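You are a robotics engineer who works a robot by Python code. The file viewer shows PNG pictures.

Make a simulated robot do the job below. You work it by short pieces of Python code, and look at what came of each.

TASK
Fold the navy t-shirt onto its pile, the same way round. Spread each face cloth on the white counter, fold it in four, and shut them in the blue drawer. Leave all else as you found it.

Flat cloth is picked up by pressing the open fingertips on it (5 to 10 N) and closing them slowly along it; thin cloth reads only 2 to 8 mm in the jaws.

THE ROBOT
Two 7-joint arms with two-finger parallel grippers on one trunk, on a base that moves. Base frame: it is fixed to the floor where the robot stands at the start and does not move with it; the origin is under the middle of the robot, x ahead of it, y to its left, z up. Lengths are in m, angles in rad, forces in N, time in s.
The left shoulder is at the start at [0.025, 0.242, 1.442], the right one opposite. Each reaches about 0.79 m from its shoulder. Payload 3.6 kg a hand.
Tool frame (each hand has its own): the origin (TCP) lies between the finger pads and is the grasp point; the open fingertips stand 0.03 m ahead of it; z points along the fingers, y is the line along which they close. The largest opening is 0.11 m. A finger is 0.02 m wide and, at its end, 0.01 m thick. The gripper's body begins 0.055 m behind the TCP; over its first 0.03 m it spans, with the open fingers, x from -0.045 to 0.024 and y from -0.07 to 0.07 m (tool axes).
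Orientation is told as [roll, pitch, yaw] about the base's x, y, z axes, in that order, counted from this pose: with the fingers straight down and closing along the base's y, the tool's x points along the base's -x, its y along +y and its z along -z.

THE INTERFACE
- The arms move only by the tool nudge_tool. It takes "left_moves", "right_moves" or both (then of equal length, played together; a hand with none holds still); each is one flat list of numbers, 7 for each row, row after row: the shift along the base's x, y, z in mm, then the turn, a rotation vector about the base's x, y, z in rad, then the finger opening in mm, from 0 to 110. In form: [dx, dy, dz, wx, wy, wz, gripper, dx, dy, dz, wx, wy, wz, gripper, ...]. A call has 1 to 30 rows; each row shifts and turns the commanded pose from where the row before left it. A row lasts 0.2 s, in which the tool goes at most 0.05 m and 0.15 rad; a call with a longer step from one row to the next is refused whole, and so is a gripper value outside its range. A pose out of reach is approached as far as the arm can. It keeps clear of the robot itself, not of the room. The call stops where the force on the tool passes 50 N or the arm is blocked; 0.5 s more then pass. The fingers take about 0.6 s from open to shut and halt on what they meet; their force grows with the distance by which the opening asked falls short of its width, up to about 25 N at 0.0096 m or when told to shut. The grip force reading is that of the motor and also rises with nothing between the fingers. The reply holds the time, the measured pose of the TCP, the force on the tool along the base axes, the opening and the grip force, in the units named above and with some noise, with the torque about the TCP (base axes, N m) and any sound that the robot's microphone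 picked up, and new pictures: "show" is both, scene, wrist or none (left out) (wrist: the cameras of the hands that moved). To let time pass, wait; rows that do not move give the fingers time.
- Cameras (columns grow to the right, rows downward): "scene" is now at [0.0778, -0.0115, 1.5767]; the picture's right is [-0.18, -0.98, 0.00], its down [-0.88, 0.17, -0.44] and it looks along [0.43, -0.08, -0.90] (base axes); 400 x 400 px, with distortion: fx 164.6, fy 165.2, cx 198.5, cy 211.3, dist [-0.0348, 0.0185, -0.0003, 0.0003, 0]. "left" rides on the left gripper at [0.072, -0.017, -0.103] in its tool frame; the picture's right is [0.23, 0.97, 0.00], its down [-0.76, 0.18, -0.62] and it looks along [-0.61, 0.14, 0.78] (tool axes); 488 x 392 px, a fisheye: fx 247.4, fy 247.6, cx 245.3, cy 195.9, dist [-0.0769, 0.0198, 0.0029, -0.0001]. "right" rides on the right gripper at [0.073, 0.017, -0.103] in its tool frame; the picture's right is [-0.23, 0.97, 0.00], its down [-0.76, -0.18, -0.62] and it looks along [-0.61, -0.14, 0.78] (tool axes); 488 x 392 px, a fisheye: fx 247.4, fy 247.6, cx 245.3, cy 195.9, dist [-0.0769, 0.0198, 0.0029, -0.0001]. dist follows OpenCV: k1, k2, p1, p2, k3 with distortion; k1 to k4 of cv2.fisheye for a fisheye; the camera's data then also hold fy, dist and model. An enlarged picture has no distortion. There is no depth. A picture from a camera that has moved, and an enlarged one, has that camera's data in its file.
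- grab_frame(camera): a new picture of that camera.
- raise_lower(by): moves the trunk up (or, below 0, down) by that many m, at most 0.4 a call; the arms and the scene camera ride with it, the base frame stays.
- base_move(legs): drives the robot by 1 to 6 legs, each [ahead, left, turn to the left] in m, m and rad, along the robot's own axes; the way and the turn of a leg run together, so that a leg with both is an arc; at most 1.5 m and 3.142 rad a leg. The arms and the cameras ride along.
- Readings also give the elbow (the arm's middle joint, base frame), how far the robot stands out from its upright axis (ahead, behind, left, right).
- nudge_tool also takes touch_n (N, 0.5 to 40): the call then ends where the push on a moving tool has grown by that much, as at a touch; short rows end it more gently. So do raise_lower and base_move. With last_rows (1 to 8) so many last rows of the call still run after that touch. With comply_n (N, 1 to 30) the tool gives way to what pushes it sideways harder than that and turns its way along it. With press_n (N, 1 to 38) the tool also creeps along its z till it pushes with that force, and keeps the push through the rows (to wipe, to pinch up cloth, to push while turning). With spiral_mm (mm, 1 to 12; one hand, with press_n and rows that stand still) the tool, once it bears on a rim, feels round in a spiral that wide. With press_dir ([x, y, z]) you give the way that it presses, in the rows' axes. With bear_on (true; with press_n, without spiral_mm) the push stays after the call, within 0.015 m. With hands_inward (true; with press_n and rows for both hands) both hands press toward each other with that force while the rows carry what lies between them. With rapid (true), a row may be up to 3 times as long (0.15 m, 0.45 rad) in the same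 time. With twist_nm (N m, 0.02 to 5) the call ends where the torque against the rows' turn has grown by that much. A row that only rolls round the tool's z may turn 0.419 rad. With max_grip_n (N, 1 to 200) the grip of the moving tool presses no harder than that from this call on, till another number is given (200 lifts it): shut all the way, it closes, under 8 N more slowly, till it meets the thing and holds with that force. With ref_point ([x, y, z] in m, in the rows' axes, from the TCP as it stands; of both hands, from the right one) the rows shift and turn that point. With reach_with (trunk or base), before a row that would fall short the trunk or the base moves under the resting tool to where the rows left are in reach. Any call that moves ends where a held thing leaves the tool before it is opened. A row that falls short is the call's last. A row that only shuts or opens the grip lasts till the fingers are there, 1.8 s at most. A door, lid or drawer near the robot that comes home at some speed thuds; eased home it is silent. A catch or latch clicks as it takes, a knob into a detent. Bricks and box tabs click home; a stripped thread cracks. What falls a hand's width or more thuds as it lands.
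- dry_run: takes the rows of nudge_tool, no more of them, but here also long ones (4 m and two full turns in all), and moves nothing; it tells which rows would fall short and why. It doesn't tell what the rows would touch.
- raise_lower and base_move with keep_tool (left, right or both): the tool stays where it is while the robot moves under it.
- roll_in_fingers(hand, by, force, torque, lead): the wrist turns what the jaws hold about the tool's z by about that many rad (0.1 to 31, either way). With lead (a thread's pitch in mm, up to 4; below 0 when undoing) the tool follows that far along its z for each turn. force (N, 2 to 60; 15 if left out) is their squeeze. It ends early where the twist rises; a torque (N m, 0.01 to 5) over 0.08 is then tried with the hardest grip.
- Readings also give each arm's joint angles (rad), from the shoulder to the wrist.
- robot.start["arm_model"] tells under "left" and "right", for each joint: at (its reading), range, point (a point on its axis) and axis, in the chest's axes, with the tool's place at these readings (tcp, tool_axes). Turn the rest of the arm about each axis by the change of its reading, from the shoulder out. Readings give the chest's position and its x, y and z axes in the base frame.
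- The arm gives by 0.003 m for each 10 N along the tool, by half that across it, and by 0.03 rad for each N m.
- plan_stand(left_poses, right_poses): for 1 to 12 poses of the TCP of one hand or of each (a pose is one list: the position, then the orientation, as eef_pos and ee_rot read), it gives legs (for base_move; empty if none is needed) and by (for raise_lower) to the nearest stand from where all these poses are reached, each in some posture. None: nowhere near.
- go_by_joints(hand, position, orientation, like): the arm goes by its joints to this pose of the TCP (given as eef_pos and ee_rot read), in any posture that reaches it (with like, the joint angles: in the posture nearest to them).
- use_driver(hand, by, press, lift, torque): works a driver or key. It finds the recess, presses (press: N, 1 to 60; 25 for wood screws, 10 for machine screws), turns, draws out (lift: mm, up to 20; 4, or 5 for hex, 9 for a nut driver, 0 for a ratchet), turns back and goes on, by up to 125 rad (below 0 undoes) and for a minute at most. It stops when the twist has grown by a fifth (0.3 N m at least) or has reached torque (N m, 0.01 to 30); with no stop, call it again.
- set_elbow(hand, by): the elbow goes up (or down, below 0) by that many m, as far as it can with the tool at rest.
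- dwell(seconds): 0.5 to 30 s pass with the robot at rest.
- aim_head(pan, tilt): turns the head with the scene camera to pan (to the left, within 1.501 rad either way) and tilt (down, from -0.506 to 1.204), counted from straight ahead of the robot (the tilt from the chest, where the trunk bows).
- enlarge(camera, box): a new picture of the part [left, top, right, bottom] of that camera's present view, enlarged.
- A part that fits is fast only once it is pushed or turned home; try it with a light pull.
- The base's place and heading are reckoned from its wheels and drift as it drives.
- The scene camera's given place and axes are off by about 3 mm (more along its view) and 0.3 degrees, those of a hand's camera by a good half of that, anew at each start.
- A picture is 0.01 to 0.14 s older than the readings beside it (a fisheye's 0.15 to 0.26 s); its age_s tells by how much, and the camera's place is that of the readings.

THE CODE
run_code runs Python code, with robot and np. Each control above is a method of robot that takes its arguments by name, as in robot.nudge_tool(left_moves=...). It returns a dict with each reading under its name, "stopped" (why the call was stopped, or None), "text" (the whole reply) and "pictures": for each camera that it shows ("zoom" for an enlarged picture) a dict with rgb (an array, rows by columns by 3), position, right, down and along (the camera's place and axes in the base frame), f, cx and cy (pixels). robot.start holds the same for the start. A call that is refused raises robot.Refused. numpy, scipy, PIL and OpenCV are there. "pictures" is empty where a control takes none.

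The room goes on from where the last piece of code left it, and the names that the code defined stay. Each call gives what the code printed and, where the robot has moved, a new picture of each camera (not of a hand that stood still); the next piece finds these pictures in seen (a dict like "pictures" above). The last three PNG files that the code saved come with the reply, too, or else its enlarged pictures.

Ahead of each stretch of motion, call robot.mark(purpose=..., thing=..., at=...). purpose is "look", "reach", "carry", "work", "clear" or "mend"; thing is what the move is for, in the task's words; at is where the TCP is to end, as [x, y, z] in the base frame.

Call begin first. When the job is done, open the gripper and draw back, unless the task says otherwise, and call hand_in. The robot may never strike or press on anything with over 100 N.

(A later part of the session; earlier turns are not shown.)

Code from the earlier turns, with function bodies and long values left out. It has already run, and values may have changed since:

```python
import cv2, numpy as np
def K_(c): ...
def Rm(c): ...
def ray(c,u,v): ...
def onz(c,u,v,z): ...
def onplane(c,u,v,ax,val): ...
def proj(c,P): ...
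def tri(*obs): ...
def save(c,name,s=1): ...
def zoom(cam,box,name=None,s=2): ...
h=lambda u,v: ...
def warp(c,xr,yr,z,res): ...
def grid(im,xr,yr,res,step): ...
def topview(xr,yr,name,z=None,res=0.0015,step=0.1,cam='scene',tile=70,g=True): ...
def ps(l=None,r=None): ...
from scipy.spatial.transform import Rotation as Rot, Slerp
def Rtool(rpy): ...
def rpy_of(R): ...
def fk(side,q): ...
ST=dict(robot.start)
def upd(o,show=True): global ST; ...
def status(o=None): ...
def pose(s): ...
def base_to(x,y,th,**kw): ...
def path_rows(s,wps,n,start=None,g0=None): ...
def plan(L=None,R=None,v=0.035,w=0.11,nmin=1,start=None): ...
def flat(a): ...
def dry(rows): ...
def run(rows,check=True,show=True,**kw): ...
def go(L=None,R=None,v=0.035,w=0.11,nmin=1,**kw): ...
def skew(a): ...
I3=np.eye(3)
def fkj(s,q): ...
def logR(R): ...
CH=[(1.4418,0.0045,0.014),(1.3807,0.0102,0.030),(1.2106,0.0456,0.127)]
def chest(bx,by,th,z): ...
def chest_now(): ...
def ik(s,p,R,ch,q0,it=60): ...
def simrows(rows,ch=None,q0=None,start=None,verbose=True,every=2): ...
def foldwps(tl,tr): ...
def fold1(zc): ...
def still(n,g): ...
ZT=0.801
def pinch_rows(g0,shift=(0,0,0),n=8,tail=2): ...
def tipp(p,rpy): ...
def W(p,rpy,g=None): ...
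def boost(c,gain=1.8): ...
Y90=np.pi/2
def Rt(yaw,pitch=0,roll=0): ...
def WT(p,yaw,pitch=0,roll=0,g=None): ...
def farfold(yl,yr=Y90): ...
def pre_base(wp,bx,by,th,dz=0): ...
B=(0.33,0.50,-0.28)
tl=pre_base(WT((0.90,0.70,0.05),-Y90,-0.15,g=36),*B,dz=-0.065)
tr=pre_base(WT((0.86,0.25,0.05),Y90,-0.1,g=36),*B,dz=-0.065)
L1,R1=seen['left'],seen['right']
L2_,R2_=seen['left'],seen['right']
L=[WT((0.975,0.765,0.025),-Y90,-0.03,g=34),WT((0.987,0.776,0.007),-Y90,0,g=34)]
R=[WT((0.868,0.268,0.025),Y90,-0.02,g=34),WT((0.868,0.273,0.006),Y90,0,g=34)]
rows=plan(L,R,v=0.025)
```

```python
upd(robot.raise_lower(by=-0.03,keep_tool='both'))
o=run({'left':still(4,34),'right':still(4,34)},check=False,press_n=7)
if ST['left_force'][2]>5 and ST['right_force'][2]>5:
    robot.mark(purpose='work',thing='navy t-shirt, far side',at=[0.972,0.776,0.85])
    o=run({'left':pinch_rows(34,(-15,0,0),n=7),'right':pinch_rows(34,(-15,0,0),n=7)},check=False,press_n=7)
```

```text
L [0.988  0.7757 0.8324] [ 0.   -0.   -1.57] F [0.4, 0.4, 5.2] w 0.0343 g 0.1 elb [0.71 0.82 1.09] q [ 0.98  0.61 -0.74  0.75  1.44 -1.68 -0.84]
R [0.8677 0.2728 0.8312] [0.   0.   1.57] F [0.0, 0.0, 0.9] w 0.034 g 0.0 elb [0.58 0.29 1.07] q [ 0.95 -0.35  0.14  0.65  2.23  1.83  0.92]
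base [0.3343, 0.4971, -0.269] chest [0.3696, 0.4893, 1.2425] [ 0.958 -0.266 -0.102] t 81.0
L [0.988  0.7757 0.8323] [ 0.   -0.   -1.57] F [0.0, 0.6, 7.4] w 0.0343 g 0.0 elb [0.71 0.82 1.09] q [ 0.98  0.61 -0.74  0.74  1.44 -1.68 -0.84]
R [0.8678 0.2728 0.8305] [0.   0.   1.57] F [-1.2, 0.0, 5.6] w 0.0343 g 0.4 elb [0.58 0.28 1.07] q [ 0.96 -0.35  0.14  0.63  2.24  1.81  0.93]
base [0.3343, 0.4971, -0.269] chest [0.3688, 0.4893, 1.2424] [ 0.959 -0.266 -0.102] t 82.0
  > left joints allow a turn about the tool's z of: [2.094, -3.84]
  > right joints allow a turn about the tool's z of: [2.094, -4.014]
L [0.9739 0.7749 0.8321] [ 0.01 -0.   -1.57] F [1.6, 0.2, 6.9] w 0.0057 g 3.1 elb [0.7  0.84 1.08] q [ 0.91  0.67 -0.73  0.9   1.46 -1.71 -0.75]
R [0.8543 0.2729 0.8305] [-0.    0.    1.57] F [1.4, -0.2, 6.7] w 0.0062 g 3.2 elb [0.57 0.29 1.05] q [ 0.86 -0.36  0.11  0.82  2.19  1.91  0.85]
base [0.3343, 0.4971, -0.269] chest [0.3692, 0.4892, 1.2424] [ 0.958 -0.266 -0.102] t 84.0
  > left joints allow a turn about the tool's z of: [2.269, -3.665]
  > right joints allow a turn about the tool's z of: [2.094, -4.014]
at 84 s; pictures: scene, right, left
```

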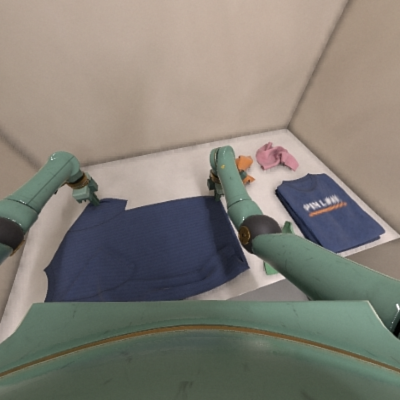

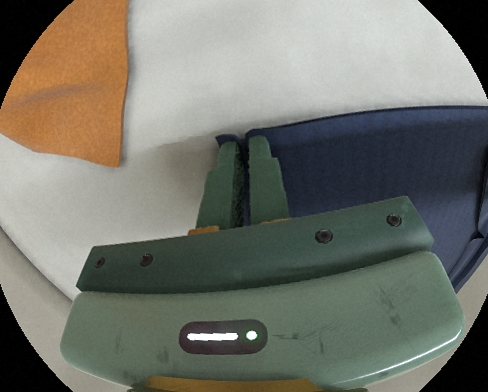

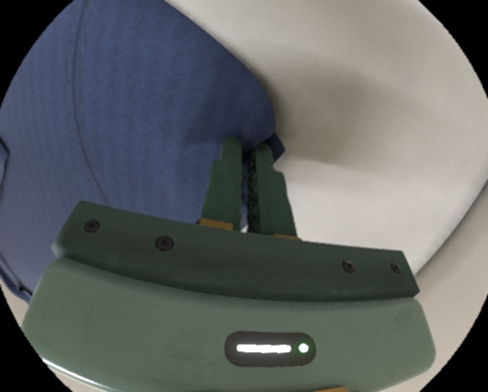

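```python
o=run({'left':still(3,0),'right':still(3,0)},check=False,press_n=6)
def farfold(yl=-Y90,yr=Y90):
    L=[WT((0.965,0.774,0.025),yl,-0.05),WT((0.905,0.773,0.105),yl,-0.25),WT((0.83,0.772,0.15),yl,-0.45),WT((0.76,0.772,0.147),yl,-0.55),WT((0.695,0.772,0.085),yl,-0.6),WT((0.632,0.772,0.022),yl,-0.6)]
    R=[WT((0.849,0.274,0.014),yr,-0.1),WT((0.83,0.275,0.036),yr,-0.3),WT((0.80,0.276,0.05),yr,-0.45),WT((0.778,0.276,0.047),yr,-0.55),WT((0.762,0.276,0.033),yr,-0.65),WT((0.746,0.276,0.018),yr,-0.65)]
    return L,R
L,R=farfold()
r1=plan(L[:2],R[:2],v=0.025); a=simrows(r1,every=3)
st={s:a[s]['end'] for s in a}
r2=plan(L[2:],R[2:],v=0.025,start=st)
for b in [(0.26,0.47,-0.1,1.30),(0.25,0.47,-0.15,1.27),(0.24,0.47,-0.1,1.2424)]:
    print(b); _=simrows(r2,ch=chest(*b),start=st,q0={s:a[s]['q'] for s in a},every=4)
```

```text
L [0.9734 0.7752 0.8325] [ 0.01 -0.   -1.57] F [0.4, 0.3, 7.5] w 0.0057 g 3.2 elb [0.7  0.84 1.08] q [ 0.91  0.67 -0.73  0.9   1.47 -1.71 -0.75]
R [0.8542 0.2729 0.8305] [-0.    0.    1.57] F [1.3, -0.3, 6.4] w 0.0062 g 3.3 elb [0.57 0.29 1.05] q [ 0.86 -0.36  0.11  0.82  2.19  1.92  0.85]
base [0.3343, 0.4971, -0.269] chest [0.3691, 0.4892, 1.2424] [ 0.958 -0.266 -0.102] t 84.8
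  > left joints allow a turn about the tool's z of: [2.269, -3.665]
  > right joints allow a turn about the tool's z of: [2.094, -4.014]
l 0 [0.97 0.77 0.84] err 0.000 q [ 0.88  0.71 -0.72  1.01  1.48 -1.74 -0.69] elb [0.69 0.85 1.08]
l 3 [0.93 0.77 0.91] err 0.000 q [ 0.73  0.97 -0.68  1.56  1.54 -1.76 -0.4 ] elb [0.64 0.92 1.1 ]
l 5 [0.9  0.77 0.94] err 0.000 q [ 0.64  1.1  -0.65  1.8   1.53 -1.72 -0.28] elb [0.62 0.95 1.12]
r 0 [0.85 0.27 0.84] err 0.000 q [ 0.78 -0.37  0.09  0.96  2.17  1.95  0.8 ] elb [0.55 0.3  1.03]
r 3 [0.83 0.27 0.86] err 0.000 q [ 0.57 -0.37 -0.01  1.36  2.19  1.99  0.73] elb [0.51 0.32 0.99]
r 5 [0.82 0.28 0.87] err 0.000 q [ 0.49 -0.37 -0.03  1.48  2.22  1.94  0.74] elb [0.49 0.32 0.98]
(0.26, 0.47, -0.1, 1.3)
l 0 [0.89 0.77 0.94] err 0.000 q [ 0.9   0.61 -0.72  1.12  1.28 -1.6  -0.75] elb [0.55 0.85 1.14]
l 4 [0.79 0.77 0.98] err 0.000 q [ 0.55  0.95 -0.65  1.85  1.16 -1.52 -0.39] elb [0.46 0.94 1.14]
l 8 [0.7  0.77 0.94] err 0.000 q [ 0.19  1.12 -0.64  2.13  0.78 -1.28 -0.18] elb [0.4  0.97 1.15]
l 12 [0.62 0.77 0.86] err 0.000 q [-0.1   1.09 -0.68  2.1   0.35 -1.09 -0.03] elb [0.35 0.97 1.14]
l 13 [0.62 0.77 0.85] err 0.000 q [-0.13  1.08 -0.69  2.09  0.3  -1.07 -0.01] elb [0.34 0.97 1.13]
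r 0 [0.82 0.28 0.87] err 0.000 q [ 0.62 -0.31  0.17  1.11  2.37  1.56  1.  ] elb [0.47 0.3  1.06]
r 4 [0.78 0.28 0.88] err 0.000 q [ 0.36 -0.36  0.14  1.47  2.42  1.48  0.94] elb [0.4  0.32 1.03]
r 8 [0.75 0.28 0.86] err 0.000 q [ 0.19 -0.37  0.11  1.6   2.55  1.27  0.97] elb [0.35 0.33 1.01]
r 12 [0.73 0.28 0.85] err 0.000 q [ 0.11 -0.37  0.12  1.62  2.61  1.16  0.98] elb [0.33 0.33 1.01]
r 13 [0.73 0.28 0.84] err 0.000 q [ 0.1  -0.37  0.12  1.63  2.62  1.15  0.98] elb [0.33 0.33 1.01]
(0.25, 0.47, -0.15, 1.27)
l 0 [0.89 0.77 0.94] err 0.000 q [ 0.91  0.71 -0.69  1.23  1.36 -1.69 -0.66] elb [0.56 0.86 1.12]
l 4 [0.79 0.77 0.98] err 0.000 q [ 0.56  1.06 -0.6   1.93  1.25 -1.55 -0.33] elb [0.47 0.95 1.13]
l 8 [0.7  0.77 0.94] err 0.000 q [ 0.17  1.27 -0.58  2.22  0.84 -1.28 -0.08] elb [0.41 0.99 1.16]
l 12 [0.62 0.77 0.86] err 0.000 q [-0.13  1.23 -0.65  2.22  0.37 -1.13  0.12] elb [0.38 0.99 1.15]
l 13 [0.62 0.77 0.85] err 0.000 q [-0.16  1.22 -0.66  2.21  0.32 -1.11  0.14] elb [0.37 0.99 1.14]
r 0 [0.82 0.28 0.87] err 0.000 q [ 0.69 -0.34  0.13  1.1   2.33  1.64  0.98] elb [0.47 0.3  1.04]
r 4 [0.78 0.28 0.88] err 0.000 q [ 0.43 -0.37  0.06  1.48  2.38  1.58  0.93] elb [0.4  0.32 1.  ]
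r 8 [0.75 0.28 0.86] err 0.000 q [ 0.25 -0.37  0.03  1.63  2.49  1.38  0.96] elb [0.36 0.32 0.99]
r 12 [0.73 0.28 0.85] err 0.000 q [ 0.16 -0.37  0.03  1.66  2.56  1.28  0.98] elb [0.33 0.33 0.98]
r 13 [0.73 0.28 0.84] err 0.000 q [ 0.15 -0.37  0.03  1.66  2.56  1.27  0.98] elb [0.33 0.33 0.98]
(0.24, 0.47, -0.1, 1.2424)
l 0 [0.89 0.77 0.94] err 0.000 q [ 1.02  0.64 -0.7   1.18  1.38 -1.77 -0.66] elb [0.56 0.85 1.1 ]
l 4 [0.79 0.77 0.98] err 0.000 q [ 0.7   0.98 -0.61  1.9   1.32 -1.69 -0.34] elb [0.47 0.94 1.1 ]
l 8 [0.7  0.77 0.94] err 0.000 q [ 0.31  1.2  -0.57  2.23  0.98 -1.41 -0.15] elb [0.4  0.98 1.12]
l 12 [0.62 0.77 0.86] err 0.000 q [-0.03  1.22 -0.63  2.27  0.52 -1.2   0.02] elb [0.36 0.99 1.12]
l 13 [0.62 0.77 0.85] err 0.000 q [-0.06  1.22 -0.64  2.26  0.46 -1.18  0.04] elb [0.35 0.99 1.11]
r 0 [0.82 0.28 0.87] err 0.000 q [ 0.69 -0.32  0.13  1.24  2.28  1.79  0.9 ] elb [0.47 0.3  1.01]
r 4 [0.78 0.28 0.88] err 0.000 q [ 0.45 -0.36  0.09  1.59  2.32  1.71  0.86] elb [0.41 0.32 0.98]
r 8 [0.75 0.28 0.86] err 0.000 q [ 0.27 -0.37  0.06  1.74  2.44  1.51  0.91] elb [0.36 0.33 0.96]
r 12 [0.73 0.28 0.85] err 0.000 q [ 0.18 -0.37  0.06  1.77  2.5   1.4   0.93] elb [0.33 0.33 0.95]
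r 13 [0.73 0.28 0.84] err 0.000 q [ 0.17 -0.37  0.06  1.78  2.51  1.39  0.93] elb [0.33 0.33 0.95]
at 85 s; pictures: scene
```

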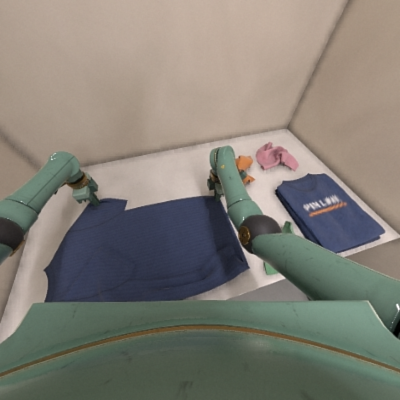

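```python
a=still(4,0); a[0,6]=8
o=run({'left':a,'right':a},check=False,press_n=6)
upd(robot.set_elbow(hand='left',by=-0.05))
r1=plan(L[:2],R[:2],v=0.025); a=simrows(r1,every=3)
st={s:a[s]['end'] for s in a}
r2=plan(L[2:],R[2:],v=0.025,start=st)
for b in [(0.25,0.47,-0.1,1.30),(0.24,0.47,-0.1,1.2424)]:
    print(b); _=simrows(r2,ch=chest(*b),start=st,q0={s:a[s]['q'] for s in a},every=4)
```

```text
L [0.9736 0.7753 0.8326] [-0.    0.   -1.57] F [0.0, -0.2, 4.9] w 0.0038 g 20.9 elb [0.7  0.83 1.08] q [ 0.92  0.66 -0.73  0.88  1.47 -1.72 -0.75]
R [0.8537 0.2733 0.8303] [-0.    0.    1.57] F [0.3, -1.0, 5.8] w 0.0041 g 18.4 elb [0.57 0.3  1.05] q [ 0.85 -0.36  0.11  0.82  2.18  1.92  0.85]
base [0.3343, 0.4971, -0.269] chest [0.3693, 0.4892, 1.2424] [ 0.958 -0.266 -0.102] t 86.2
  > left joints allow a turn about the tool's z of: [2.269, -3.665]
  > right joints allow a turn about the tool's z of: [2.094, -4.014]
L [0.9739 0.7757 0.8325] [ 0.   -0.   -1.57] F [-0.1, 0.0, 5.2] w 0.0038 g 21.3 elb [0.68 0.77 1.03] q [ 0.79  0.37  0.04  0.9   0.92 -2.   -0.9 ]
R [0.8537 0.2732 0.8304] [-0.    0.    1.57] F [-0.1, -0.4, 4.8] w 0.0041 g 18.7 elb [0.57 0.29 1.04] q [ 0.85 -0.36  0.1   0.84  2.18  1.94  0.84]
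base [0.3343, 0.4971, -0.269] chest [0.3701, 0.4891, 1.24] [ 0.958 -0.266 -0.104] t 87.5
l 0 [0.97 0.77 0.84] err 0.000 q [ 0.75  0.37  0.07  1.02  0.95 -2.07 -0.85] elb [0.67 0.77 1.02]
l 3 [0.93 0.77 0.91] err 0.000 q [ 0.55  0.3   0.23  1.57  1.11 -2.43 -0.63] elb [0.63 0.77 0.98]
l 5 [0.9  0.77 0.94] err 0.000 q [ 0.47  0.24  0.31  1.8   1.2  -2.6  -0.53] elb [0.6  0.76 0.97]
r 0 [0.85 0.27 0.84] err 0.000 q [ 0.78 -0.37  0.08  0.98  2.16  1.97  0.79] elb [0.55 0.3  1.03]
r 3 [0.83 0.27 0.86] err 0.000 q [ 0.57 -0.37 -0.01  1.37  2.18  2.01  0.73] elb [0.51 0.32 0.99]
r 5 [0.82 0.28 0.87] err 0.000 q [ 0.5  -0.37 -0.03  1.49  2.21  1.96  0.73] elb [0.49 0.32 0.98]
(0.25, 0.47, -0.1, 1.3)
l 0 [0.89 0.77 0.94] err 0.000 q [ 0.8   0.3  -0.1   1.05  0.85 -1.81 -0.97] elb [0.55 0.77 1.1 ]
l 4 [0.79 0.77 0.98] err 0.000 q [ 0.35  0.34  0.05  1.81  0.94 -1.97 -0.8 ] elb [0.44 0.8  1.02]
l 8 [0.7  0.77 0.94] err 0.000 q [-0.05  0.34  0.1   2.09  0.79 -1.68 -0.88] elb [0.32 0.81 1.  ]
l 12 [0.62 0.77 0.86] err 0.000 q [-0.36  0.31  0.09  2.08  0.56 -1.25 -1.03] elb [0.23 0.81 1.02]
l 13 [0.62 0.77 0.85] err 0.000 q [-0.39  0.3   0.09  2.07  0.53 -1.2  -1.04] elb [0.22 0.81 1.02]
r 0 [0.82 0.28 0.87] err 0.000 q [ 0.66 -0.3   0.18  1.04  2.37  1.53  1.02] elb [0.47 0.29 1.07]
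r 4 [0.78 0.28 0.88] err 0.000 q [ 0.4  -0.36  0.15  1.42  2.42  1.46  0.95] elb [0.4  0.32 1.03]
r 8 [0.75 0.28 0.86] err 0.000 q [ 0.23 -0.37  0.13  1.56  2.54  1.26  0.98] elb [0.35 0.33 1.02]
r 12 [0.73 0.28 0.85] err 0.000 q [ 0.14 -0.37  0.13  1.59  2.61  1.16  0.99] elb [0.33 0.33 1.01]
r 13 [0.73 0.28 0.84] err 0.000 q [ 0.14 -0.37  0.13  1.59  2.61  1.15  0.99] elb [0.33 0.33 1.01]
(0.24, 0.47, -0.1, 1.2424)
l 0 [0.89 0.77 0.94] err 0.000 q [ 0.87  0.3  -0.05  1.18  0.96 -2.06 -0.85] elb [0.56 0.77 1.05]
l 4 [0.79 0.77 0.98] err 0.000 q [ 0.48  0.3   0.11  1.9   1.09 -2.28 -0.67] elb [0.47 0.78 0.97]
l 8 [0.7  0.77 0.94] err 0.000 q [ 0.07  0.29  0.19  2.23  0.95 -2.01 -0.79] elb [0.35 0.8  0.94]
l 12 [0.62 0.77 0.86] err 0.000 q [-0.31  0.25  0.19  2.27  0.69 -1.53 -1.01] elb [0.24 0.8  0.95]
l 13 [0.62 0.77 0.85] err 0.000 q [-0.35  0.24  0.19  2.26  0.67 -1.47 -1.03] elb [0.22 0.8  0.96]
r 0 [0.82 0.28 0.87] err 0.000 q [ 0.69 -0.32  0.13  1.24  2.28  1.79  0.9 ] elb [0.47 0.3  1.01]
r 4 [0.78 0.28 0.88] err 0.000 q [ 0.45 -0.36  0.09  1.59  2.32  1.71  0.86] elb [0.41 0.32 0.98]
r 8 [0.75 0.28 0.86] err 0.000 q [ 0.27 -0.37  0.06  1.74  2.44  1.51  0.91] elb [0.36 0.33 0.96]
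r 12 [0.73 0.28 0.85] err 0.000 q [ 0.18 -0.37  0.06  1.77  2.5   1.4   0.93] elb [0.33 0.33 0.95]
r 13 [0.73 0.28 0.84] err 0.000 q [ 0.17 -0.37  0.06  1.78  2.51  1.39  0.93] elb [0.33 0.33 0.95]
at 87 s; pictures: scene
```

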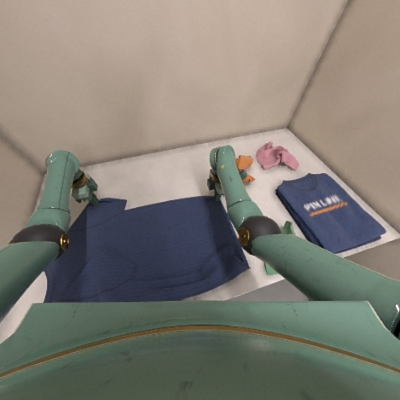

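```python
robot.mark(purpose='work',thing='navy t-shirt, fold far side in',at=[0.615,0.772,0.85])
run(r1,show=False)
base_to(0.235,0.495,-0.03,keep_tool='both')
r2=plan(L[2:],R[2:],v=0.022); _=simrows(r2,every=4); print(dry(r2))
```

```text
L [0.8947 0.7741 0.9321] [ 0.25  0.01 -1.57] F [-0.4, -0.1, 0.1] w 0.0038 g 20.8 elb [0.56 0.78 1.07] q [ 1.02  0.18 -0.17  0.91  0.85 -1.9  -0.91]
R [0.8202 0.276  0.8626] [-0.29 -0.    1.57] F [0.0, 0.1, 0.0] w 0.0038 g 17.5 elb [0.48 0.28 1.  ] q [ 0.69 -0.11  0.03  1.26  2.44  1.88  0.95]
base [0.2347, 0.4964, -0.029] chest [0.2713, 0.4959, 1.2406] [ 0.994 -0.029 -0.104] t 92.4
l 0 [0.89 0.77 0.94] err 0.000 q [ 0.97  0.18 -0.15  1.04  0.87 -1.98 -0.87] elb [0.55 0.78 1.06]
l 4 [0.8  0.77 0.98] err 0.000 q [ 0.63  0.19 -0.02  1.74  0.98 -2.24 -0.69] elb [0.48 0.79 0.99]
l 8 [0.72 0.77 0.96] err 0.000 q [ 0.3   0.21  0.02  2.13  0.96 -2.18 -0.69] elb [0.39 0.8  0.95]
l 12 [0.66 0.77 0.89] err 0.000 q [-0.05  0.28 -0.    2.23  0.73 -1.76 -0.83] elb [0.28 0.82 0.94]
l 15 [0.62 0.77 0.85] err 0.000 q [-0.23  0.3  -0.02  2.23  0.6  -1.53 -0.89] elb [0.23 0.83 0.95]
r 0 [0.82 0.28 0.87] err 0.000 q [ 0.66 -0.11  0.03  1.31  2.44  1.89  0.94] elb [0.47 0.28 0.99]
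r 4 [0.78 0.28 0.88] err 0.000 q [ 0.46 -0.13  0.02  1.62  2.46  1.83  0.94] elb [0.42 0.29 0.96]
r 8 [0.76 0.28 0.87] err 0.000 q [ 0.3  -0.16  0.04  1.78  2.52  1.66  0.97] elb [0.37 0.3  0.94]
r 12 [0.74 0.28 0.85] err 0.000 q [ 0.2  -0.19  0.06  1.83  2.59  1.5   1.  ] elb [0.34 0.31 0.94]
r 15 [0.73 0.28 0.84] err 0.000 q [ 0.16 -0.19  0.06  1.84  2.61  1.46  1.01] elb [0.33 0.31 0.93]
every row is in reach
at 93 s; pictures: scene, right, left
```

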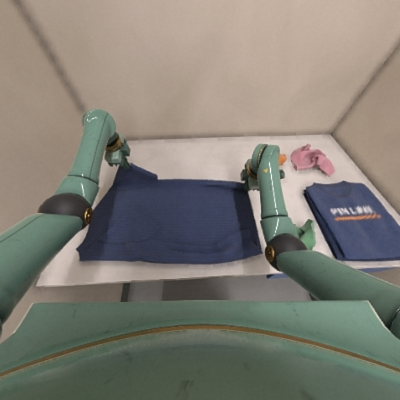

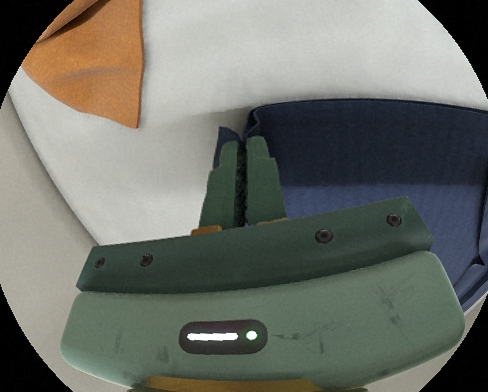

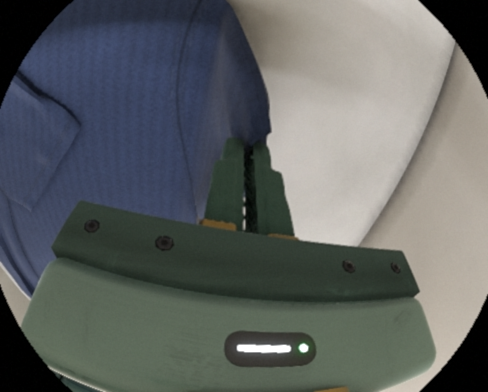

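```python
run(r2)
T=topview((0.4,1.05),(0.1,1.05),'a.png',res=0.001,tile=100,step=0.05)
```

```text
L [0.6147 0.7718 0.8482] [ 0.6  -0.   -1.57] F [0.2, -0.4, 0.5] w 0.0038 g 21.1 elb [0.23 0.83 0.95] q [-0.23  0.3  -0.02  2.24  0.6  -1.53 -0.89]
R [0.7276 0.2764 0.8436] [-0.66  0.    1.57] F [-0.1, 0.1, -0.2] w 0.0038 g 17.4 elb [0.33 0.29 0.93] q [ 0.15 -0.11 -0.01  1.84  2.63  1.47  1.1 ]
base [0.2347, 0.4964, -0.029] chest [0.2714, 0.4958, 1.2406] [ 0.994 -0.029 -0.104] t 96.6
  > left joints allow a turn about the tool's z of: [3.142, -0.873]
  > right joints allow a turn about the tool's z of: [0.0, -4.712]
at 97 s; pictures: scene, right, left, a.png
```

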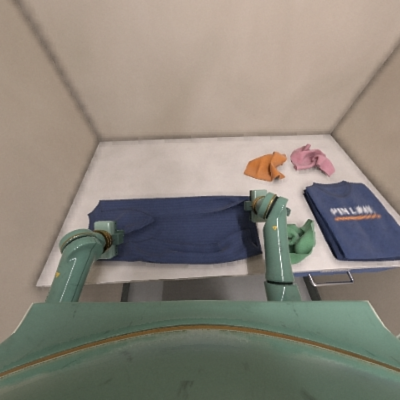

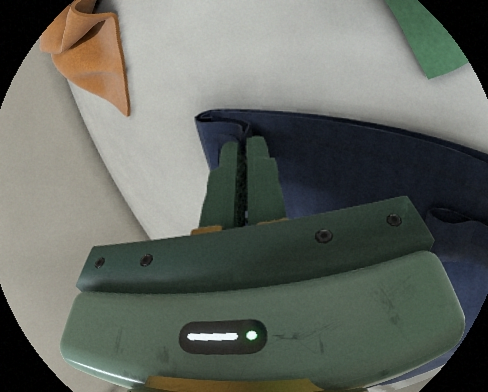

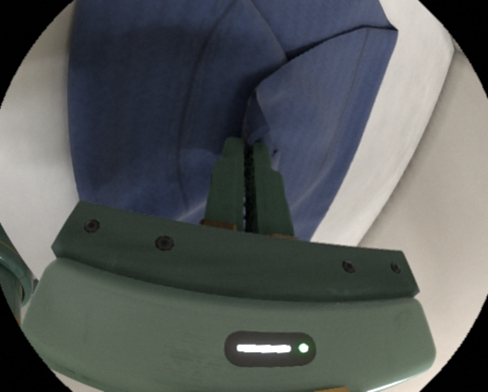

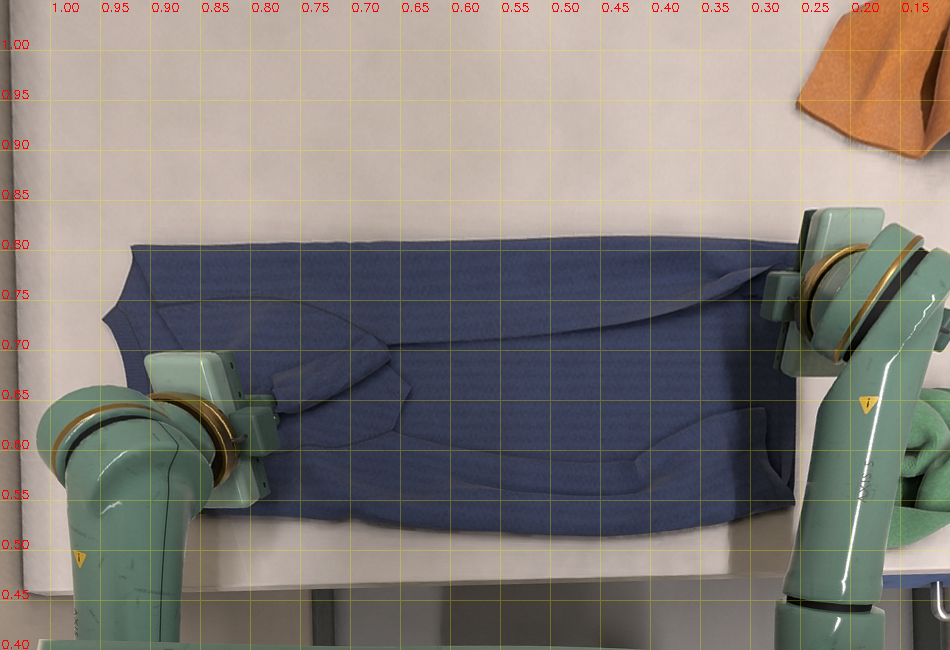

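```python
L=[WT((0.598,0.772,0.024),-Y90,-0.6,g=0)]
R=[WT((0.712,0.275,0.02),Y90,-0.65,g=0)]
go(L,R,v=0.012,show=False)
robot.mark(purpose='clear',thing='navy t-shirt, far side',at=[0.56,0.772,0.87])
L=[WT((0.594,0.772,0.031),-Y90,-0.55,g=20),WT((0.57,0.772,0.045),-Y90,-0.45,g=24)]
R=[WT((0.708,0.275,0.027),Y90,-0.6,g=20),WT((0.684,0.275,0.04),Y90,-0.5,g=24)]
go(L,R,v=0.008,w=0.04)
T=topview((0.4,1.05),(0.1,1.05),'a.png',res=0.001,tile=100,step=0.05)
z=zoom('right',[130,40,380,240]); save(boost(z,2.2),'b.png',1.6)
z=zoom('left',[150,0,420,240]); save(boost(z,2.0),'c.png',1.6)
```

```text
L [0.5568 0.772  0.8719] [ 0.45  0.   -1.57] F [-0.1, -0.2, 0.5] w 0.0238 g 0.1 elb [0.2  0.82 0.95] q [-0.32  0.27  0.04  2.43  0.79 -1.87 -0.78]
R [0.6695 0.2741 0.8668] [-0.5  -0.    1.57] F [-0.3, 0.0, -0.2] w 0.0238 g 0.0 elb [0.31 0.26 0.93] q [ 0.1   0.   -0.1   2.06  2.51  1.89  1.03]
base [0.2347, 0.4964, -0.029] chest [0.2713, 0.4957, 1.2401] [ 0.994 -0.029 -0.104] t 100.1
  > left joints allow a turn about the tool's z of: [3.142, -0.698]
  > right joints allow a turn about the tool's z of: [0.175, -4.712]
at 100 s; pictures: scene, right, left, a.png, b.png, c.png
```

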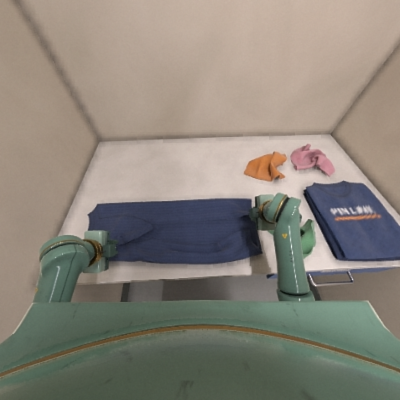

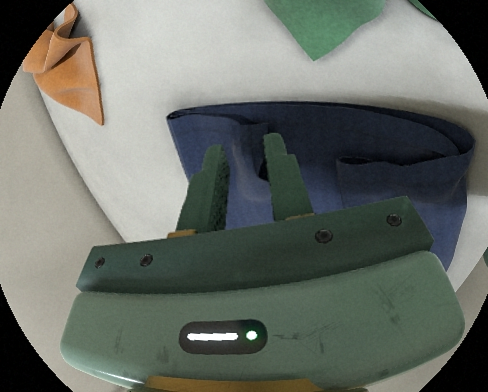

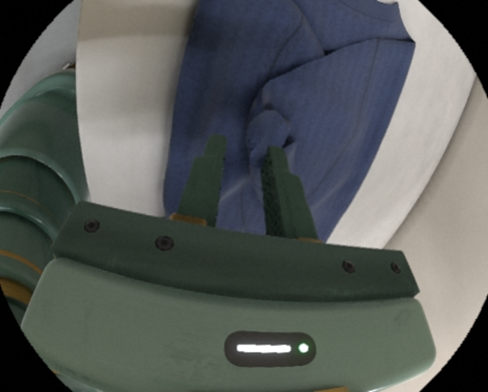

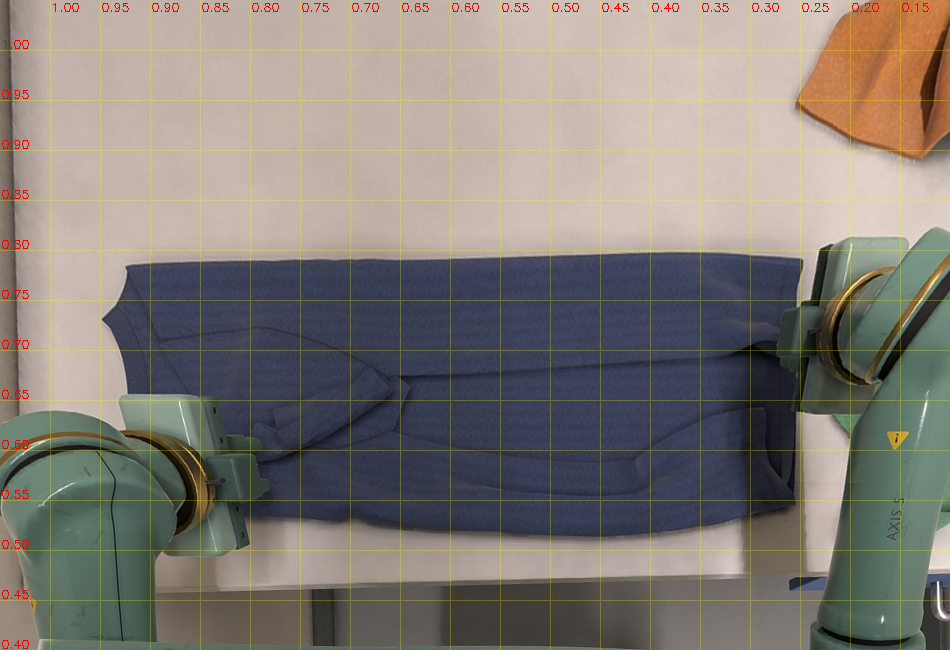

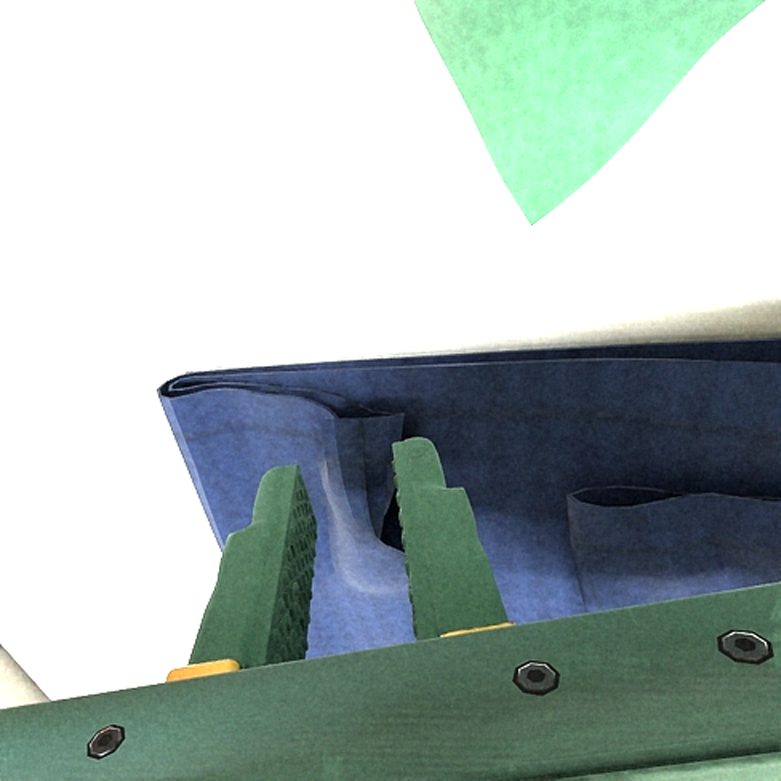

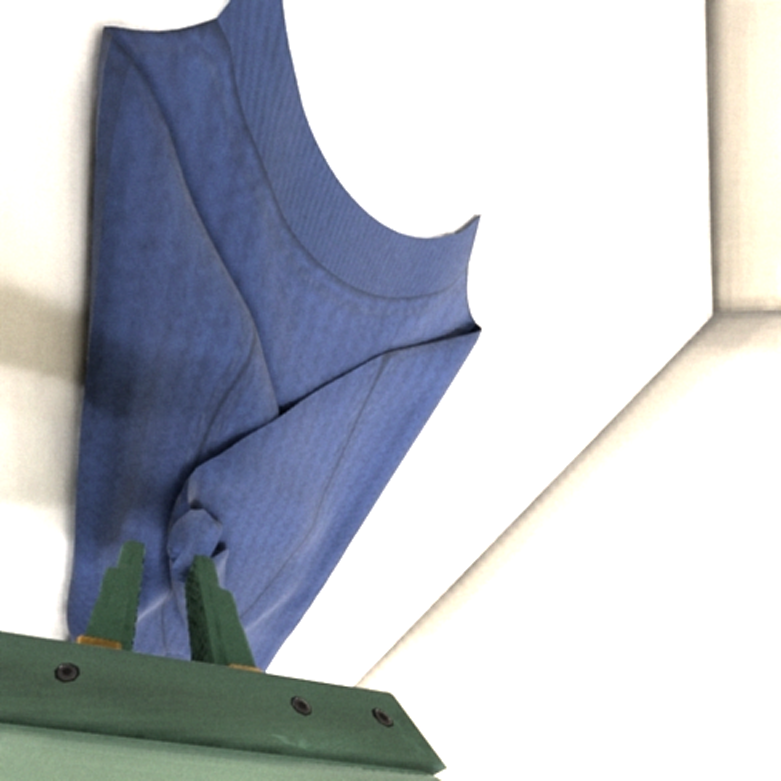

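```python
def P6(w): return [float(x) for x in np.r_[w[0],rpy_of(w[1])]]
def ps_abs(l=None,r=None):
    kw={}
    if l: kw['left_poses']=[P6(w) for w in l]
    if r: kw['right_poses']=[P6(w) for w in r]
    o=robot.plan_stand(**kw)
    if o.get('legs') is None: return None
    x,y,t=ST['robot x, y, heading']
    for a,b,c in o['legs']:
        x+=a*np.cos(t)-b*np.sin(t); y+=a*np.sin(t)+b*np.cos(t); t+=c
    return np.round([x,y,t,ST['chest position'][2]+o['by']],3)
PI=np.pi
print(ps_abs([WT((0.556,0.88,0),0)],[WT((0.765,0.89,0),PI)]))
print(ps_abs([WT((0.556,0.88,0),0),WT((0.556,0.72,0.17),0,0,0.4)],[WT((0.765,0.89,0),PI),WT((0.765,0.72,0.17),PI,0,0.4)]))
print(ps_abs([WT((0.556,0.49,0.18),0,0,0.5),WT((0.556,0.32,0.02),0,0,0.6)],[WT((0.765,0.49,0.18),PI,0,0.5),WT((0.765,0.32,0.02),PI,0,0.6)]))
def bestik(s,w,ch,seeds=None):
    out=[]
    sg=1
    base=[[0.6,0.2,-0.3,1.2,1.0,-2.0],[0.6,0.6,-0.6,1.2,1.4,-1.9]] if s=='left' else [[0.6,-0.1,-0.1,1.2,2.3,2.0],[0.7,0.3,-0.6,1.2,2.5,2.2]]
    for b in base:
        for q7 in(-2,0,2):
            q,e,pts=ik(s,w[0],w[1],ch,b+[q7],100)
            if e<0.002: out.append((q,pts))
    return out
for b in [(0.27,0.60,0.6,1.24),(0.27,0.58,0.8,1.24),(0.25,0.62,0.7,1.30),(0.3,0.62,0.8,1.30)]:
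    print(b)
    for s,w in(('left',WT((0.556,0.88,0),0)),('right',WT((0.765,0.89,0),PI))):
        for q,pts in bestik(s,w,chest(*b))[:3]: print(' ',s,np.round(q,2),np.round(pts[1],2),np.round(pts[3],2))
```

```text
[0.241 0.721 0.495 1.04 ]
[0.239 0.646 0.495 1.04 ]
[0.303 0.269 0.233 1.24 ]
(0.27, 0.6, 0.6, 1.24)
  left [ 0.22 -0.37 -0.22  1.72  0.58 -2.43  0.49] [0.18 0.83 1.24] [0.3  0.77 0.95]
  left [ 0.28 -0.18 -0.39  1.72  0.91 -2.54  0.8 ] [0.18 0.83 1.24] [0.28 0.82 0.94]
  left [ 0.49  0.15 -0.75  1.72  1.3  -2.42  1.14] [0.18 0.83 1.24] [0.28 0.93 0.96]
  right [ 1.01 -0.37  0.05  0.53  2.33  1.76  0.35] [0.45 0.43 1.24] [0.59 0.66 1.08]
  right [ 1.   -0.36 -0.01  0.53  2.38  1.77  0.36] [0.45 0.43 1.24] [0.6  0.66 1.08]
  right [ 1.03 -0.24 -0.45  0.53  2.82  1.76  0.49] [0.45 0.43 1.24] [0.62 0.65 1.08]
(0.27, 0.58, 0.8, 1.24)
  left [ 0.35 -0.37 -0.37  1.49  0.63 -2.36  0.47] [0.14 0.79 1.24] [0.29 0.77 0.97]
  left [ 0.42 -0.24 -0.52  1.49  0.87 -2.4   0.66] [0.14 0.79 1.24] [0.28 0.81 0.96]
  left [ 0.62  0.   -0.86  1.49  1.23 -2.29  0.93] [0.14 0.79 1.24] [0.27 0.9  0.98]
  right [ 0.85 -0.35  0.34  0.92  2.03  1.95  0.13] [0.48 0.45 1.24] [0.57 0.68 1.04]
  right [ 0.82 -0.21  0.01  0.92  2.31  2.02  0.25] [0.48 0.45 1.24] [0.59 0.66 1.03]
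  right [ 0.87  0.01 -0.46  0.92  2.8   1.99  0.5 ] [0.48 0.45 1.24] [0.64 0.63 1.03]
(0.25, 0.62, 0.7, 1.3)
  left [ 0.3  -0.37 -0.32  1.3   0.41 -2.03  0.37] [0.13 0.83 1.3 ] [0.28 0.8  1.03]
  left [ 0.39 -0.2  -0.57  1.3   0.71 -2.07  0.6 ] [0.13 0.83 1.3 ] [0.27 0.85 1.02]
  left [ 0.57 -0.   -0.93  1.3   1.05 -1.98  0.83] [0.13 0.83 1.3 ] [0.27 0.92 1.03]
  right [ 1.06 -0.23  0.41  0.19  2.24  1.39  0.47] [0.44 0.46 1.3 ] [0.61 0.68 1.15]
  right [ 1.05 -0.21  0.13  0.19  2.5   1.4   0.49] [0.44 0.46 1.3 ] [0.61 0.68 1.15]
  right [ 1.06 -0.17 -0.21  0.19  2.83  1.41  0.53] [0.44 0.46 1.3 ] [0.61 0.68 1.15]
(0.3, 0.62, 0.8, 1.3)
  left [ 0.18 -0.37 -0.38  1.44  0.4  -2.07  0.3 ] [0.16 0.82 1.3 ] [0.29 0.78 1.02]
  left [ 0.29 -0.17 -0.62  1.44  0.73 -2.13  0.58] [0.16 0.82 1.3 ] [0.27 0.83 1.01]
  left [ 0.5   0.03 -0.97  1.44  1.06 -2.04  0.84] [0.16 0.82 1.3 ] [0.27 0.91 1.02]
  right [ 0.67 -0.37  0.37  0.97  2.08  1.79  0.17] [0.5  0.48 1.3 ] [0.56 0.69 1.07]
  right [ 0.64 -0.21  0.03  0.97  2.35  1.87  0.3 ] [0.5  0.48 1.3 ] [0.59 0.66 1.06]
  right [ 0.68  0.02 -0.44  0.97  2.82  1.86  0.56] [0.5  0.48 1.3 ] [0.64 0.63 1.06]
at 100 s; pictures: scene
```

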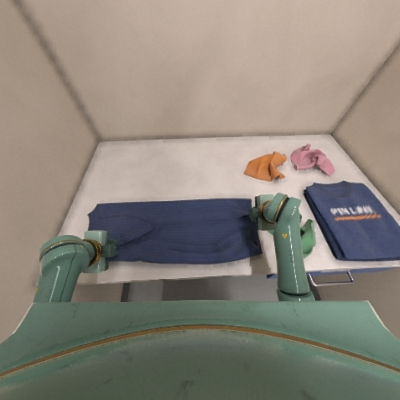

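```python
def dry_seq(stages):
    """stages: list of ((bx,by,th,z), wpL, wpR): poses relative to those stands, played from the present stand"""
    cp,cR=chest_now(); out={'left':[],'right':[]}; cur={s:pose(s) for s in out}
    for b,wl,wr in stages:
        p2,R2=chest(*b)
        for s,w in(('left',wl),('right',wr)):
            if w is None: out[s].append([0]*6+[30]); continue
            Rw=w[1] if np.ndim(w[1])==2 else Rtool(w[1])
            p=cR@(R2.T@(np.array(w[0])-p2))+cp; R=cR@R2.T@Rw
            out[s].append(list((p-cur[s][0])*1000)+list(Rot.from_matrix(R@cur[s][1].T).as_rotvec())+[30]); cur[s]=(p,R)
    return robot.dry_run(left_moves=flat(out['left']),right_moves=flat(out['right']))['text']
def sim_seq(stages,q0=None,n=6,verbose=True):
    res={}
    for k,s in enumerate(('left','right')):
        q=np.array((q0 or {}).get(s,ST[s+'_joint angles'])); p0,R0,_,_=fkj(s,q)
        for i,stg in enumerate(stages):
            b,w=stg[0],stg[1+k]
            if w is None: continue
            cp,cR=chest(*b); Rw=w[1] if np.ndim(w[1])==2 else Rtool(w[1]); p1=cR.T@(np.array(w[0])-cp); R1=cR.T@Rw
            sl=Slerp([0,1],Rot.from_matrix([R0,R1])); em=0
            for a in np.linspace(0,1,n+1)[1:]:
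                q,e,pts=ik(s,p0+(p1-p0)*a,sl(a).as_matrix(),(np.zeros(3),I3),q); em=max(em,e)
            p0,R0=p1,R1
            if verbose: print(s[0],i,'err %.3f'%em,'q',np.round(q,2),'elb',np.round(cR@pts[3]+cp,2),'rel elb',np.round(pts[3],2),'rel wr',np.round(pts[5],2))
        res[s]=q
    return res
P0=(0.29,0.63,0.7,1.27); P1=(0.29,0.63,0.7,1.35); P2=(0.29,0.31,0.7,1.35); P3=(0.27,0.20,0.35,1.30)
xl,xr=0.556,0.765
stg=[(P0,WT((xl,0.86,0.08),-0.3),WT((xr,0.86,0.08),2.6)),
 (P0,WT((xl,0.88,0),0),WT((xr,0.89,0),PI)),
 (P1,WT((xl,0.87,0.09),0),WT((xr,0.88,0.09),PI)),
 (P1,WT((xl,0.81,0.18),0,-0.1,0.2),WT((xr,0.82,0.18),PI,-0.1,0.2)),
 (P2,WT((xl,0.49,0.18),0,-0.1,0.2),WT((xr,0.50,0.18),PI,-0.1,0.2)),
 (P3,WT((xl,0.49,0.18),0,-0.1,0.2),WT((xr,0.50,0.18),PI,-0.1,0.2)),
 (P3,WT((xl,0.40,0.09),0,-0.1,0.4),WT((xr,0.40,0.09),PI,-0.1,0.5)),
 (P3,WT((xl,0.31,0.025),0,0,0.5),WT((xr,0.31,0.025),PI,0,0.6))]
sim_seq(stg); print(dry_seq(stg))
```

```text
l 0 err 0.003 q [ 0.2  -0.37 -0.48  1.8   0.96 -2.83  0.66] elb [0.3  0.79 0.99] rel elb [ 0.1   0.12 -0.28] rel wr [ 0.33  0.   -0.14]
l 1 err 0.000 q [ 0.26 -0.15 -0.58  1.61  0.84 -2.33  0.76] elb [0.27 0.85 0.97] rel elb [ 0.12  0.18 -0.29] rel wr [ 0.35  0.02 -0.22]
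l 2 err 0.000 q [ 0.25 -0.18 -0.57  1.58  0.85 -2.36  0.77] elb [0.27 0.84 1.06] rel elb [ 0.12  0.17 -0.29] rel wr [ 0.35  0.01 -0.22]
l 3 err 0.000 q [ 0.1  -0.37 -0.75  1.84  0.66 -2.68  0.97] elb [0.27 0.76 1.07] rel elb [ 0.07  0.11 -0.28] rel wr [ 0.27 -0.05 -0.14]
l 4 err 0.000 q [ 0.1  -0.37 -0.75  1.84  0.66 -2.68  0.97] elb [0.27 0.44 1.07] rel elb [ 0.07  0.11 -0.28] rel wr [ 0.27 -0.05 -0.14]
l 5 err 0.016 q [ 0.13 -0.37 -0.17  2.21  0.64 -2.83  0.69] elb [0.31 0.35 1.01] rel elb [ 0.09  0.12 -0.28] rel wr [ 0.31  0.14 -0.1 ]
l 6 err 0.005 q [ 0.04 -0.19 -0.63  1.93  0.39 -2.55  1.03] elb [0.27 0.38 1.  ] rel elb [ 0.05  0.17 -0.3 ] rel wr [ 0.28  0.02 -0.19]
l 7 err 0.000 q [ 0.1  -0.34 -0.79  1.42  0.24 -2.42  1.27] elb [0.3  0.34 1.01] rel elb [ 0.07  0.12 -0.28] rel wr [ 0.26 -0.09 -0.26]
r 0 err 0.000 q [ 0.7   0.03 -0.42  1.36  2.45  2.47  0.7 ] elb [0.64 0.61 1.03] rel elb [ 0.24 -0.24 -0.22] rel wr [ 0.49 -0.13 -0.13]
r 1 err 0.000 q [ 0.73 -0.09 -0.36  0.97  2.64  1.97  0.41] elb [0.62 0.64 1.04] rel elb [ 0.25 -0.2  -0.21] rel wr [ 0.52 -0.11 -0.21]
r 2 err 0.000 q [ 0.72 -0.08 -0.36  0.96  2.65  1.98  0.39] elb [0.61 0.63 1.13] rel elb [ 0.24 -0.21 -0.21] rel wr [ 0.52 -0.11 -0.22]
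r 3 err 0.000 q [ 0.51  0.19 -0.39  1.7   2.65  2.31  0.31] elb [0.63 0.54 1.09] rel elb [ 0.19 -0.29 -0.26] rel wr [ 0.43 -0.18 -0.14]
r 4 err 0.000 q [ 0.51  0.19 -0.39  1.7   2.65  2.31  0.31] elb [0.63 0.22 1.09] rel elb [ 0.19 -0.29 -0.26] rel wr [ 0.43 -0.18 -0.14]
r 5 err 0.019 q [ 1.03 -0.37 -0.58  0.83  2.83  1.88  0.46] elb [0.58 0.19 1.16] rel elb [ 0.28 -0.11 -0.13] rel wr [ 0.5   0.06 -0.07]
r 6 err 0.002 q [ 0.53 -0.25 -0.23  1.3   2.83  1.71  0.16] elb [0.51 0.12 1.04] rel elb [ 0.2  -0.16 -0.24] rel wr [ 0.47 -0.07 -0.19]
r 7 err 0.000 q [ 0.41 -0.29  0.22  1.31  2.83  1.77 -0.34] elb [0.49 0.11 1.03] rel elb [ 0.17 -0.16 -0.26] rel wr [ 0.45 -0.18 -0.26]
left hand would fall short: row 8 (row 8: the arm would meet the other arm; short by 0.049 m and 0.07 rad; another posture of the arm reaches the last pose; with reach_with the robot looks for a place from which the rows are in reach)
right hand would fall short: row 6, 8 (row 6: joint 2, 5 at its end (1 is at the shoulder); short by 0.012 m and 0.017 rad; another posture of the arm reaches the last pose; with reach_with the robot looks for a place from which the rows are in reach)
at 100 s; pictures: scene
```

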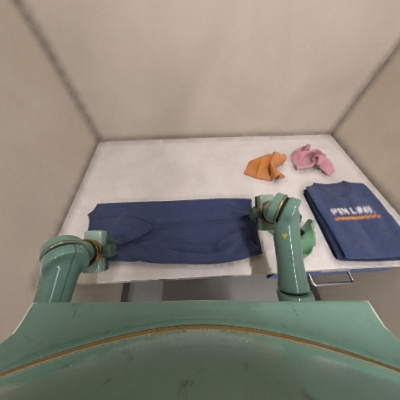

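```python
for th,bx,z in[(0.72,0.295,1.30),(0.65,0.29,1.29)]:
    P0=(bx,0.64,th,z); P2=(bx,0.28,th,z); P3=(bx,0.13,th,z)
    stg=[(P0,WT((xl,0.86,0.06),-0.2,-0.1),WT((xr,0.86,0.06),2.8)),
     (P0,WT((xl,0.88,0),0),WT((xr,0.89,0),PI)),
     (P0,WT((xl,0.82,0.15),0,-0.15,0.15),WT((xr,0.83,0.15),PI,-0.15,0.2)),
     (P2,WT((xl,0.46,0.15),0,-0.15,0.15),WT((xr,0.47,0.15),PI,-0.15,0.2)),
     (P3,WT((xl,0.46,0.15),0,-0.15,0.15),WT((xr,0.47,0.15),PI,-0.15,0.2)),
     (P3,WT((xl,0.39,0.085),0,-0.1,0.35),WT((xr,0.40,0.085),PI,-0.1,0.45)),
     (P3,WT((xl,0.31,0.025),0,0,0.45),WT((xr,0.315,0.025),PI,0,0.6))]
    sim_seq(stg); print(dry_seq(stg))
```

```text
l 0 err 0.000 q [ 0.05 -0.37 -0.46  1.76  0.51 -2.27  0.28] elb [0.27 0.77 1.01] rel elb [ 0.06  0.12 -0.28] rel wr [ 0.32  0.01 -0.2 ]
l 1 err 0.000 q [ 0.14 -0.34 -0.4   1.51  0.44 -2.11  0.4 ] elb [0.28 0.8  1.01] rel elb [ 0.09  0.13 -0.28] rel wr [ 0.35  0.01 -0.26]
l 2 err 0.000 q [ 0.09 -0.37 -0.76  1.95  0.77 -2.78  1.03] elb [0.28 0.77 1.02] rel elb [ 0.07  0.11 -0.28] rel wr [ 0.25 -0.04 -0.12]
l 3 err 0.000 q [ 0.09 -0.37 -0.76  1.95  0.77 -2.78  1.03] elb [0.28 0.41 1.02] rel elb [ 0.07  0.11 -0.28] rel wr [ 0.25 -0.04 -0.12]
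l 4 err 0.000 q [ 0.3  -0.22 -0.4   1.93  0.98 -2.77  0.79] elb [0.29 0.34 1.01] rel elb [ 0.13  0.16 -0.28] rel wr [ 0.35  0.07 -0.11]
l 5 err 0.000 q [ 0.27 -0.09 -0.84  1.79  0.68 -2.48  0.96] elb [0.26 0.36 1.  ] rel elb [ 0.12  0.19 -0.29] rel wr [ 0.29 -0.02 -0.19]
l 6 err 0.000 q [ 0.26 -0.23 -1.05  1.43  0.5  -2.37  1.15] elb [0.28 0.31 1.01] rel elb [ 0.11  0.15 -0.28] rel wr [ 0.25 -0.11 -0.26]
r 0 err 0.000 q [ 0.61  0.04 -0.38  1.29  2.57  2.24  0.63] elb [0.63 0.61 1.05] rel elb [ 0.22 -0.24 -0.24] rel wr [ 0.49 -0.14 -0.19]
r 1 err 0.000 q [ 0.68 -0.08 -0.35  0.92  2.69  1.85  0.45] elb [0.62 0.64 1.06] rel elb [ 0.24 -0.21 -0.22] rel wr [ 0.51 -0.12 -0.25]
r 2 err 0.000 q [ 0.52  0.26 -0.45  1.84  2.62  2.4   0.37] elb [0.65 0.54 1.04] rel elb [ 0.19 -0.31 -0.25] rel wr [ 0.41 -0.18 -0.11]
r 3 err 0.000 q [ 0.52  0.26 -0.45  1.84  2.62  2.4   0.37] elb [0.65 0.18 1.04] rel elb [ 0.19 -0.31 -0.25] rel wr [ 0.41 -0.18 -0.11]
r 4 err 0.000 q [ 0.82 -0.13 -0.43  1.19  2.58  2.07  0.49] elb [0.62 0.17 1.09] rel elb [ 0.26 -0.19 -0.19] rel wr [ 0.51 -0.07 -0.1 ]
r 5 err 0.000 q [ 0.42 -0.03 -0.21  1.55  2.81  1.78  0.44] elb [0.58 0.08 1.02] rel elb [ 0.17 -0.23 -0.27] rel wr [ 0.44 -0.16 -0.19]
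r 6 err 0.000 q [ 0.24 -0.28  0.38  1.62  2.83  1.77 -0.21] elb [0.5  0.09 1.01] rel elb [ 0.12 -0.17 -0.29] rel wr [ 0.39 -0.26 -0.27]
right hand would fall short: row 7 (row 7: the arm would meet the robot's body; short by 0.042 m and 0.07 rad; another posture of the arm reaches the last pose; with reach_with the robot looks for a place from which the rows are in reach)
l 0 err 0.000 q [ 0.04 -0.37 -0.42  1.83  0.53 -2.34  0.33] elb [0.27 0.77 1.  ] rel elb [ 0.06  0.12 -0.29] rel wr [ 0.32  0.03 -0.19]
l 1 err 0.000 q [ 0.12 -0.33 -0.35  1.59  0.47 -2.17  0.44] elb [0.28 0.8  1.  ] rel elb [ 0.08  0.13 -0.29] rel wr [ 0.35  0.03 -0.24]
l 2 err 0.005 q [ 0.08 -0.37 -0.72  2.01  0.77 -2.83  1.06] elb [0.28 0.77 1.01] rel elb [ 0.06  0.11 -0.28] rel wr [ 0.26 -0.02 -0.11]
l 3 err 0.005 q [ 0.08 -0.37 -0.72  2.01  0.77 -2.83  1.06] elb [0.28 0.41 1.01] rel elb [ 0.06  0.11 -0.28] rel wr [ 0.26 -0.02 -0.11]
l 4 err 0.003 q [ 0.26 -0.31 -0.28  2.    0.89 -2.83  0.71] elb [0.31 0.32 1.  ] rel elb [ 0.12  0.14 -0.28] rel wr [ 0.35  0.1  -0.1 ]
l 5 err 0.000 q [ 0.21 -0.13 -0.74  1.85  0.62 -2.53  0.93] elb [0.27 0.34 0.99] rel elb [ 0.1   0.18 -0.3 ] rel wr [ 0.29 -0.   -0.18]
l 6 err 0.000 q [ 0.2  -0.24 -0.96  1.5   0.44 -2.42  1.13] elb [0.28 0.31 1.  ] rel elb [ 0.1   0.14 -0.29] rel wr [ 0.26 -0.09 -0.25]
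r 0 err 0.000 q [ 0.68 -0.03 -0.42  1.21  2.56  2.23  0.61] elb [0.62 0.61 1.05] rel elb [ 0.24 -0.22 -0.23] rel wr [ 0.5  -0.11 -0.17]
r 1 err 0.000 q [ 0.76 -0.14 -0.36  0.81  2.69  1.82  0.44] elb [0.61 0.65 1.07] rel elb [ 0.25 -0.19 -0.2 ] rel wr [ 0.52 -0.09 -0.23]
r 2 err 0.000 q [ 0.6   0.2  -0.5   1.77  2.61  2.41  0.33] elb [0.64 0.54 1.04] rel elb [ 0.22 -0.29 -0.24] rel wr [ 0.42 -0.15 -0.1 ]
r 3 err 0.000 q [ 0.6   0.2  -0.5   1.77  2.61  2.41  0.33] elb [0.64 0.18 1.04] rel elb [ 0.22 -0.29 -0.24] rel wr [ 0.42 -0.15 -0.1 ]
r 4 err 0.000 q [ 0.88 -0.21 -0.43  1.08  2.59  2.03  0.48] elb [0.61 0.17 1.1 ] rel elb [ 0.27 -0.16 -0.17] rel wr [ 0.51 -0.03 -0.09]
r 5 err 0.000 q [ 0.48 -0.08 -0.25  1.49  2.79  1.79  0.41] elb [0.57 0.08 1.02] rel elb [ 0.19 -0.21 -0.26] rel wr [ 0.45 -0.13 -0.17]
r 6 err 0.000 q [ 0.28 -0.27  0.29  1.58  2.83  1.78 -0.17] elb [0.5  0.08 1.  ] rel elb [ 0.13 -0.17 -0.28] rel wr [ 0.41 -0.24 -0.25]
right hand would fall short: row 7 (row 7: the arm would meet the robot's body; short by 0.036 m and 0.052 rad; another posture of the arm reaches the last pose; with reach_with the robot looks for a place from which the rows are in reach)
at 100 s; pictures: scene
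```

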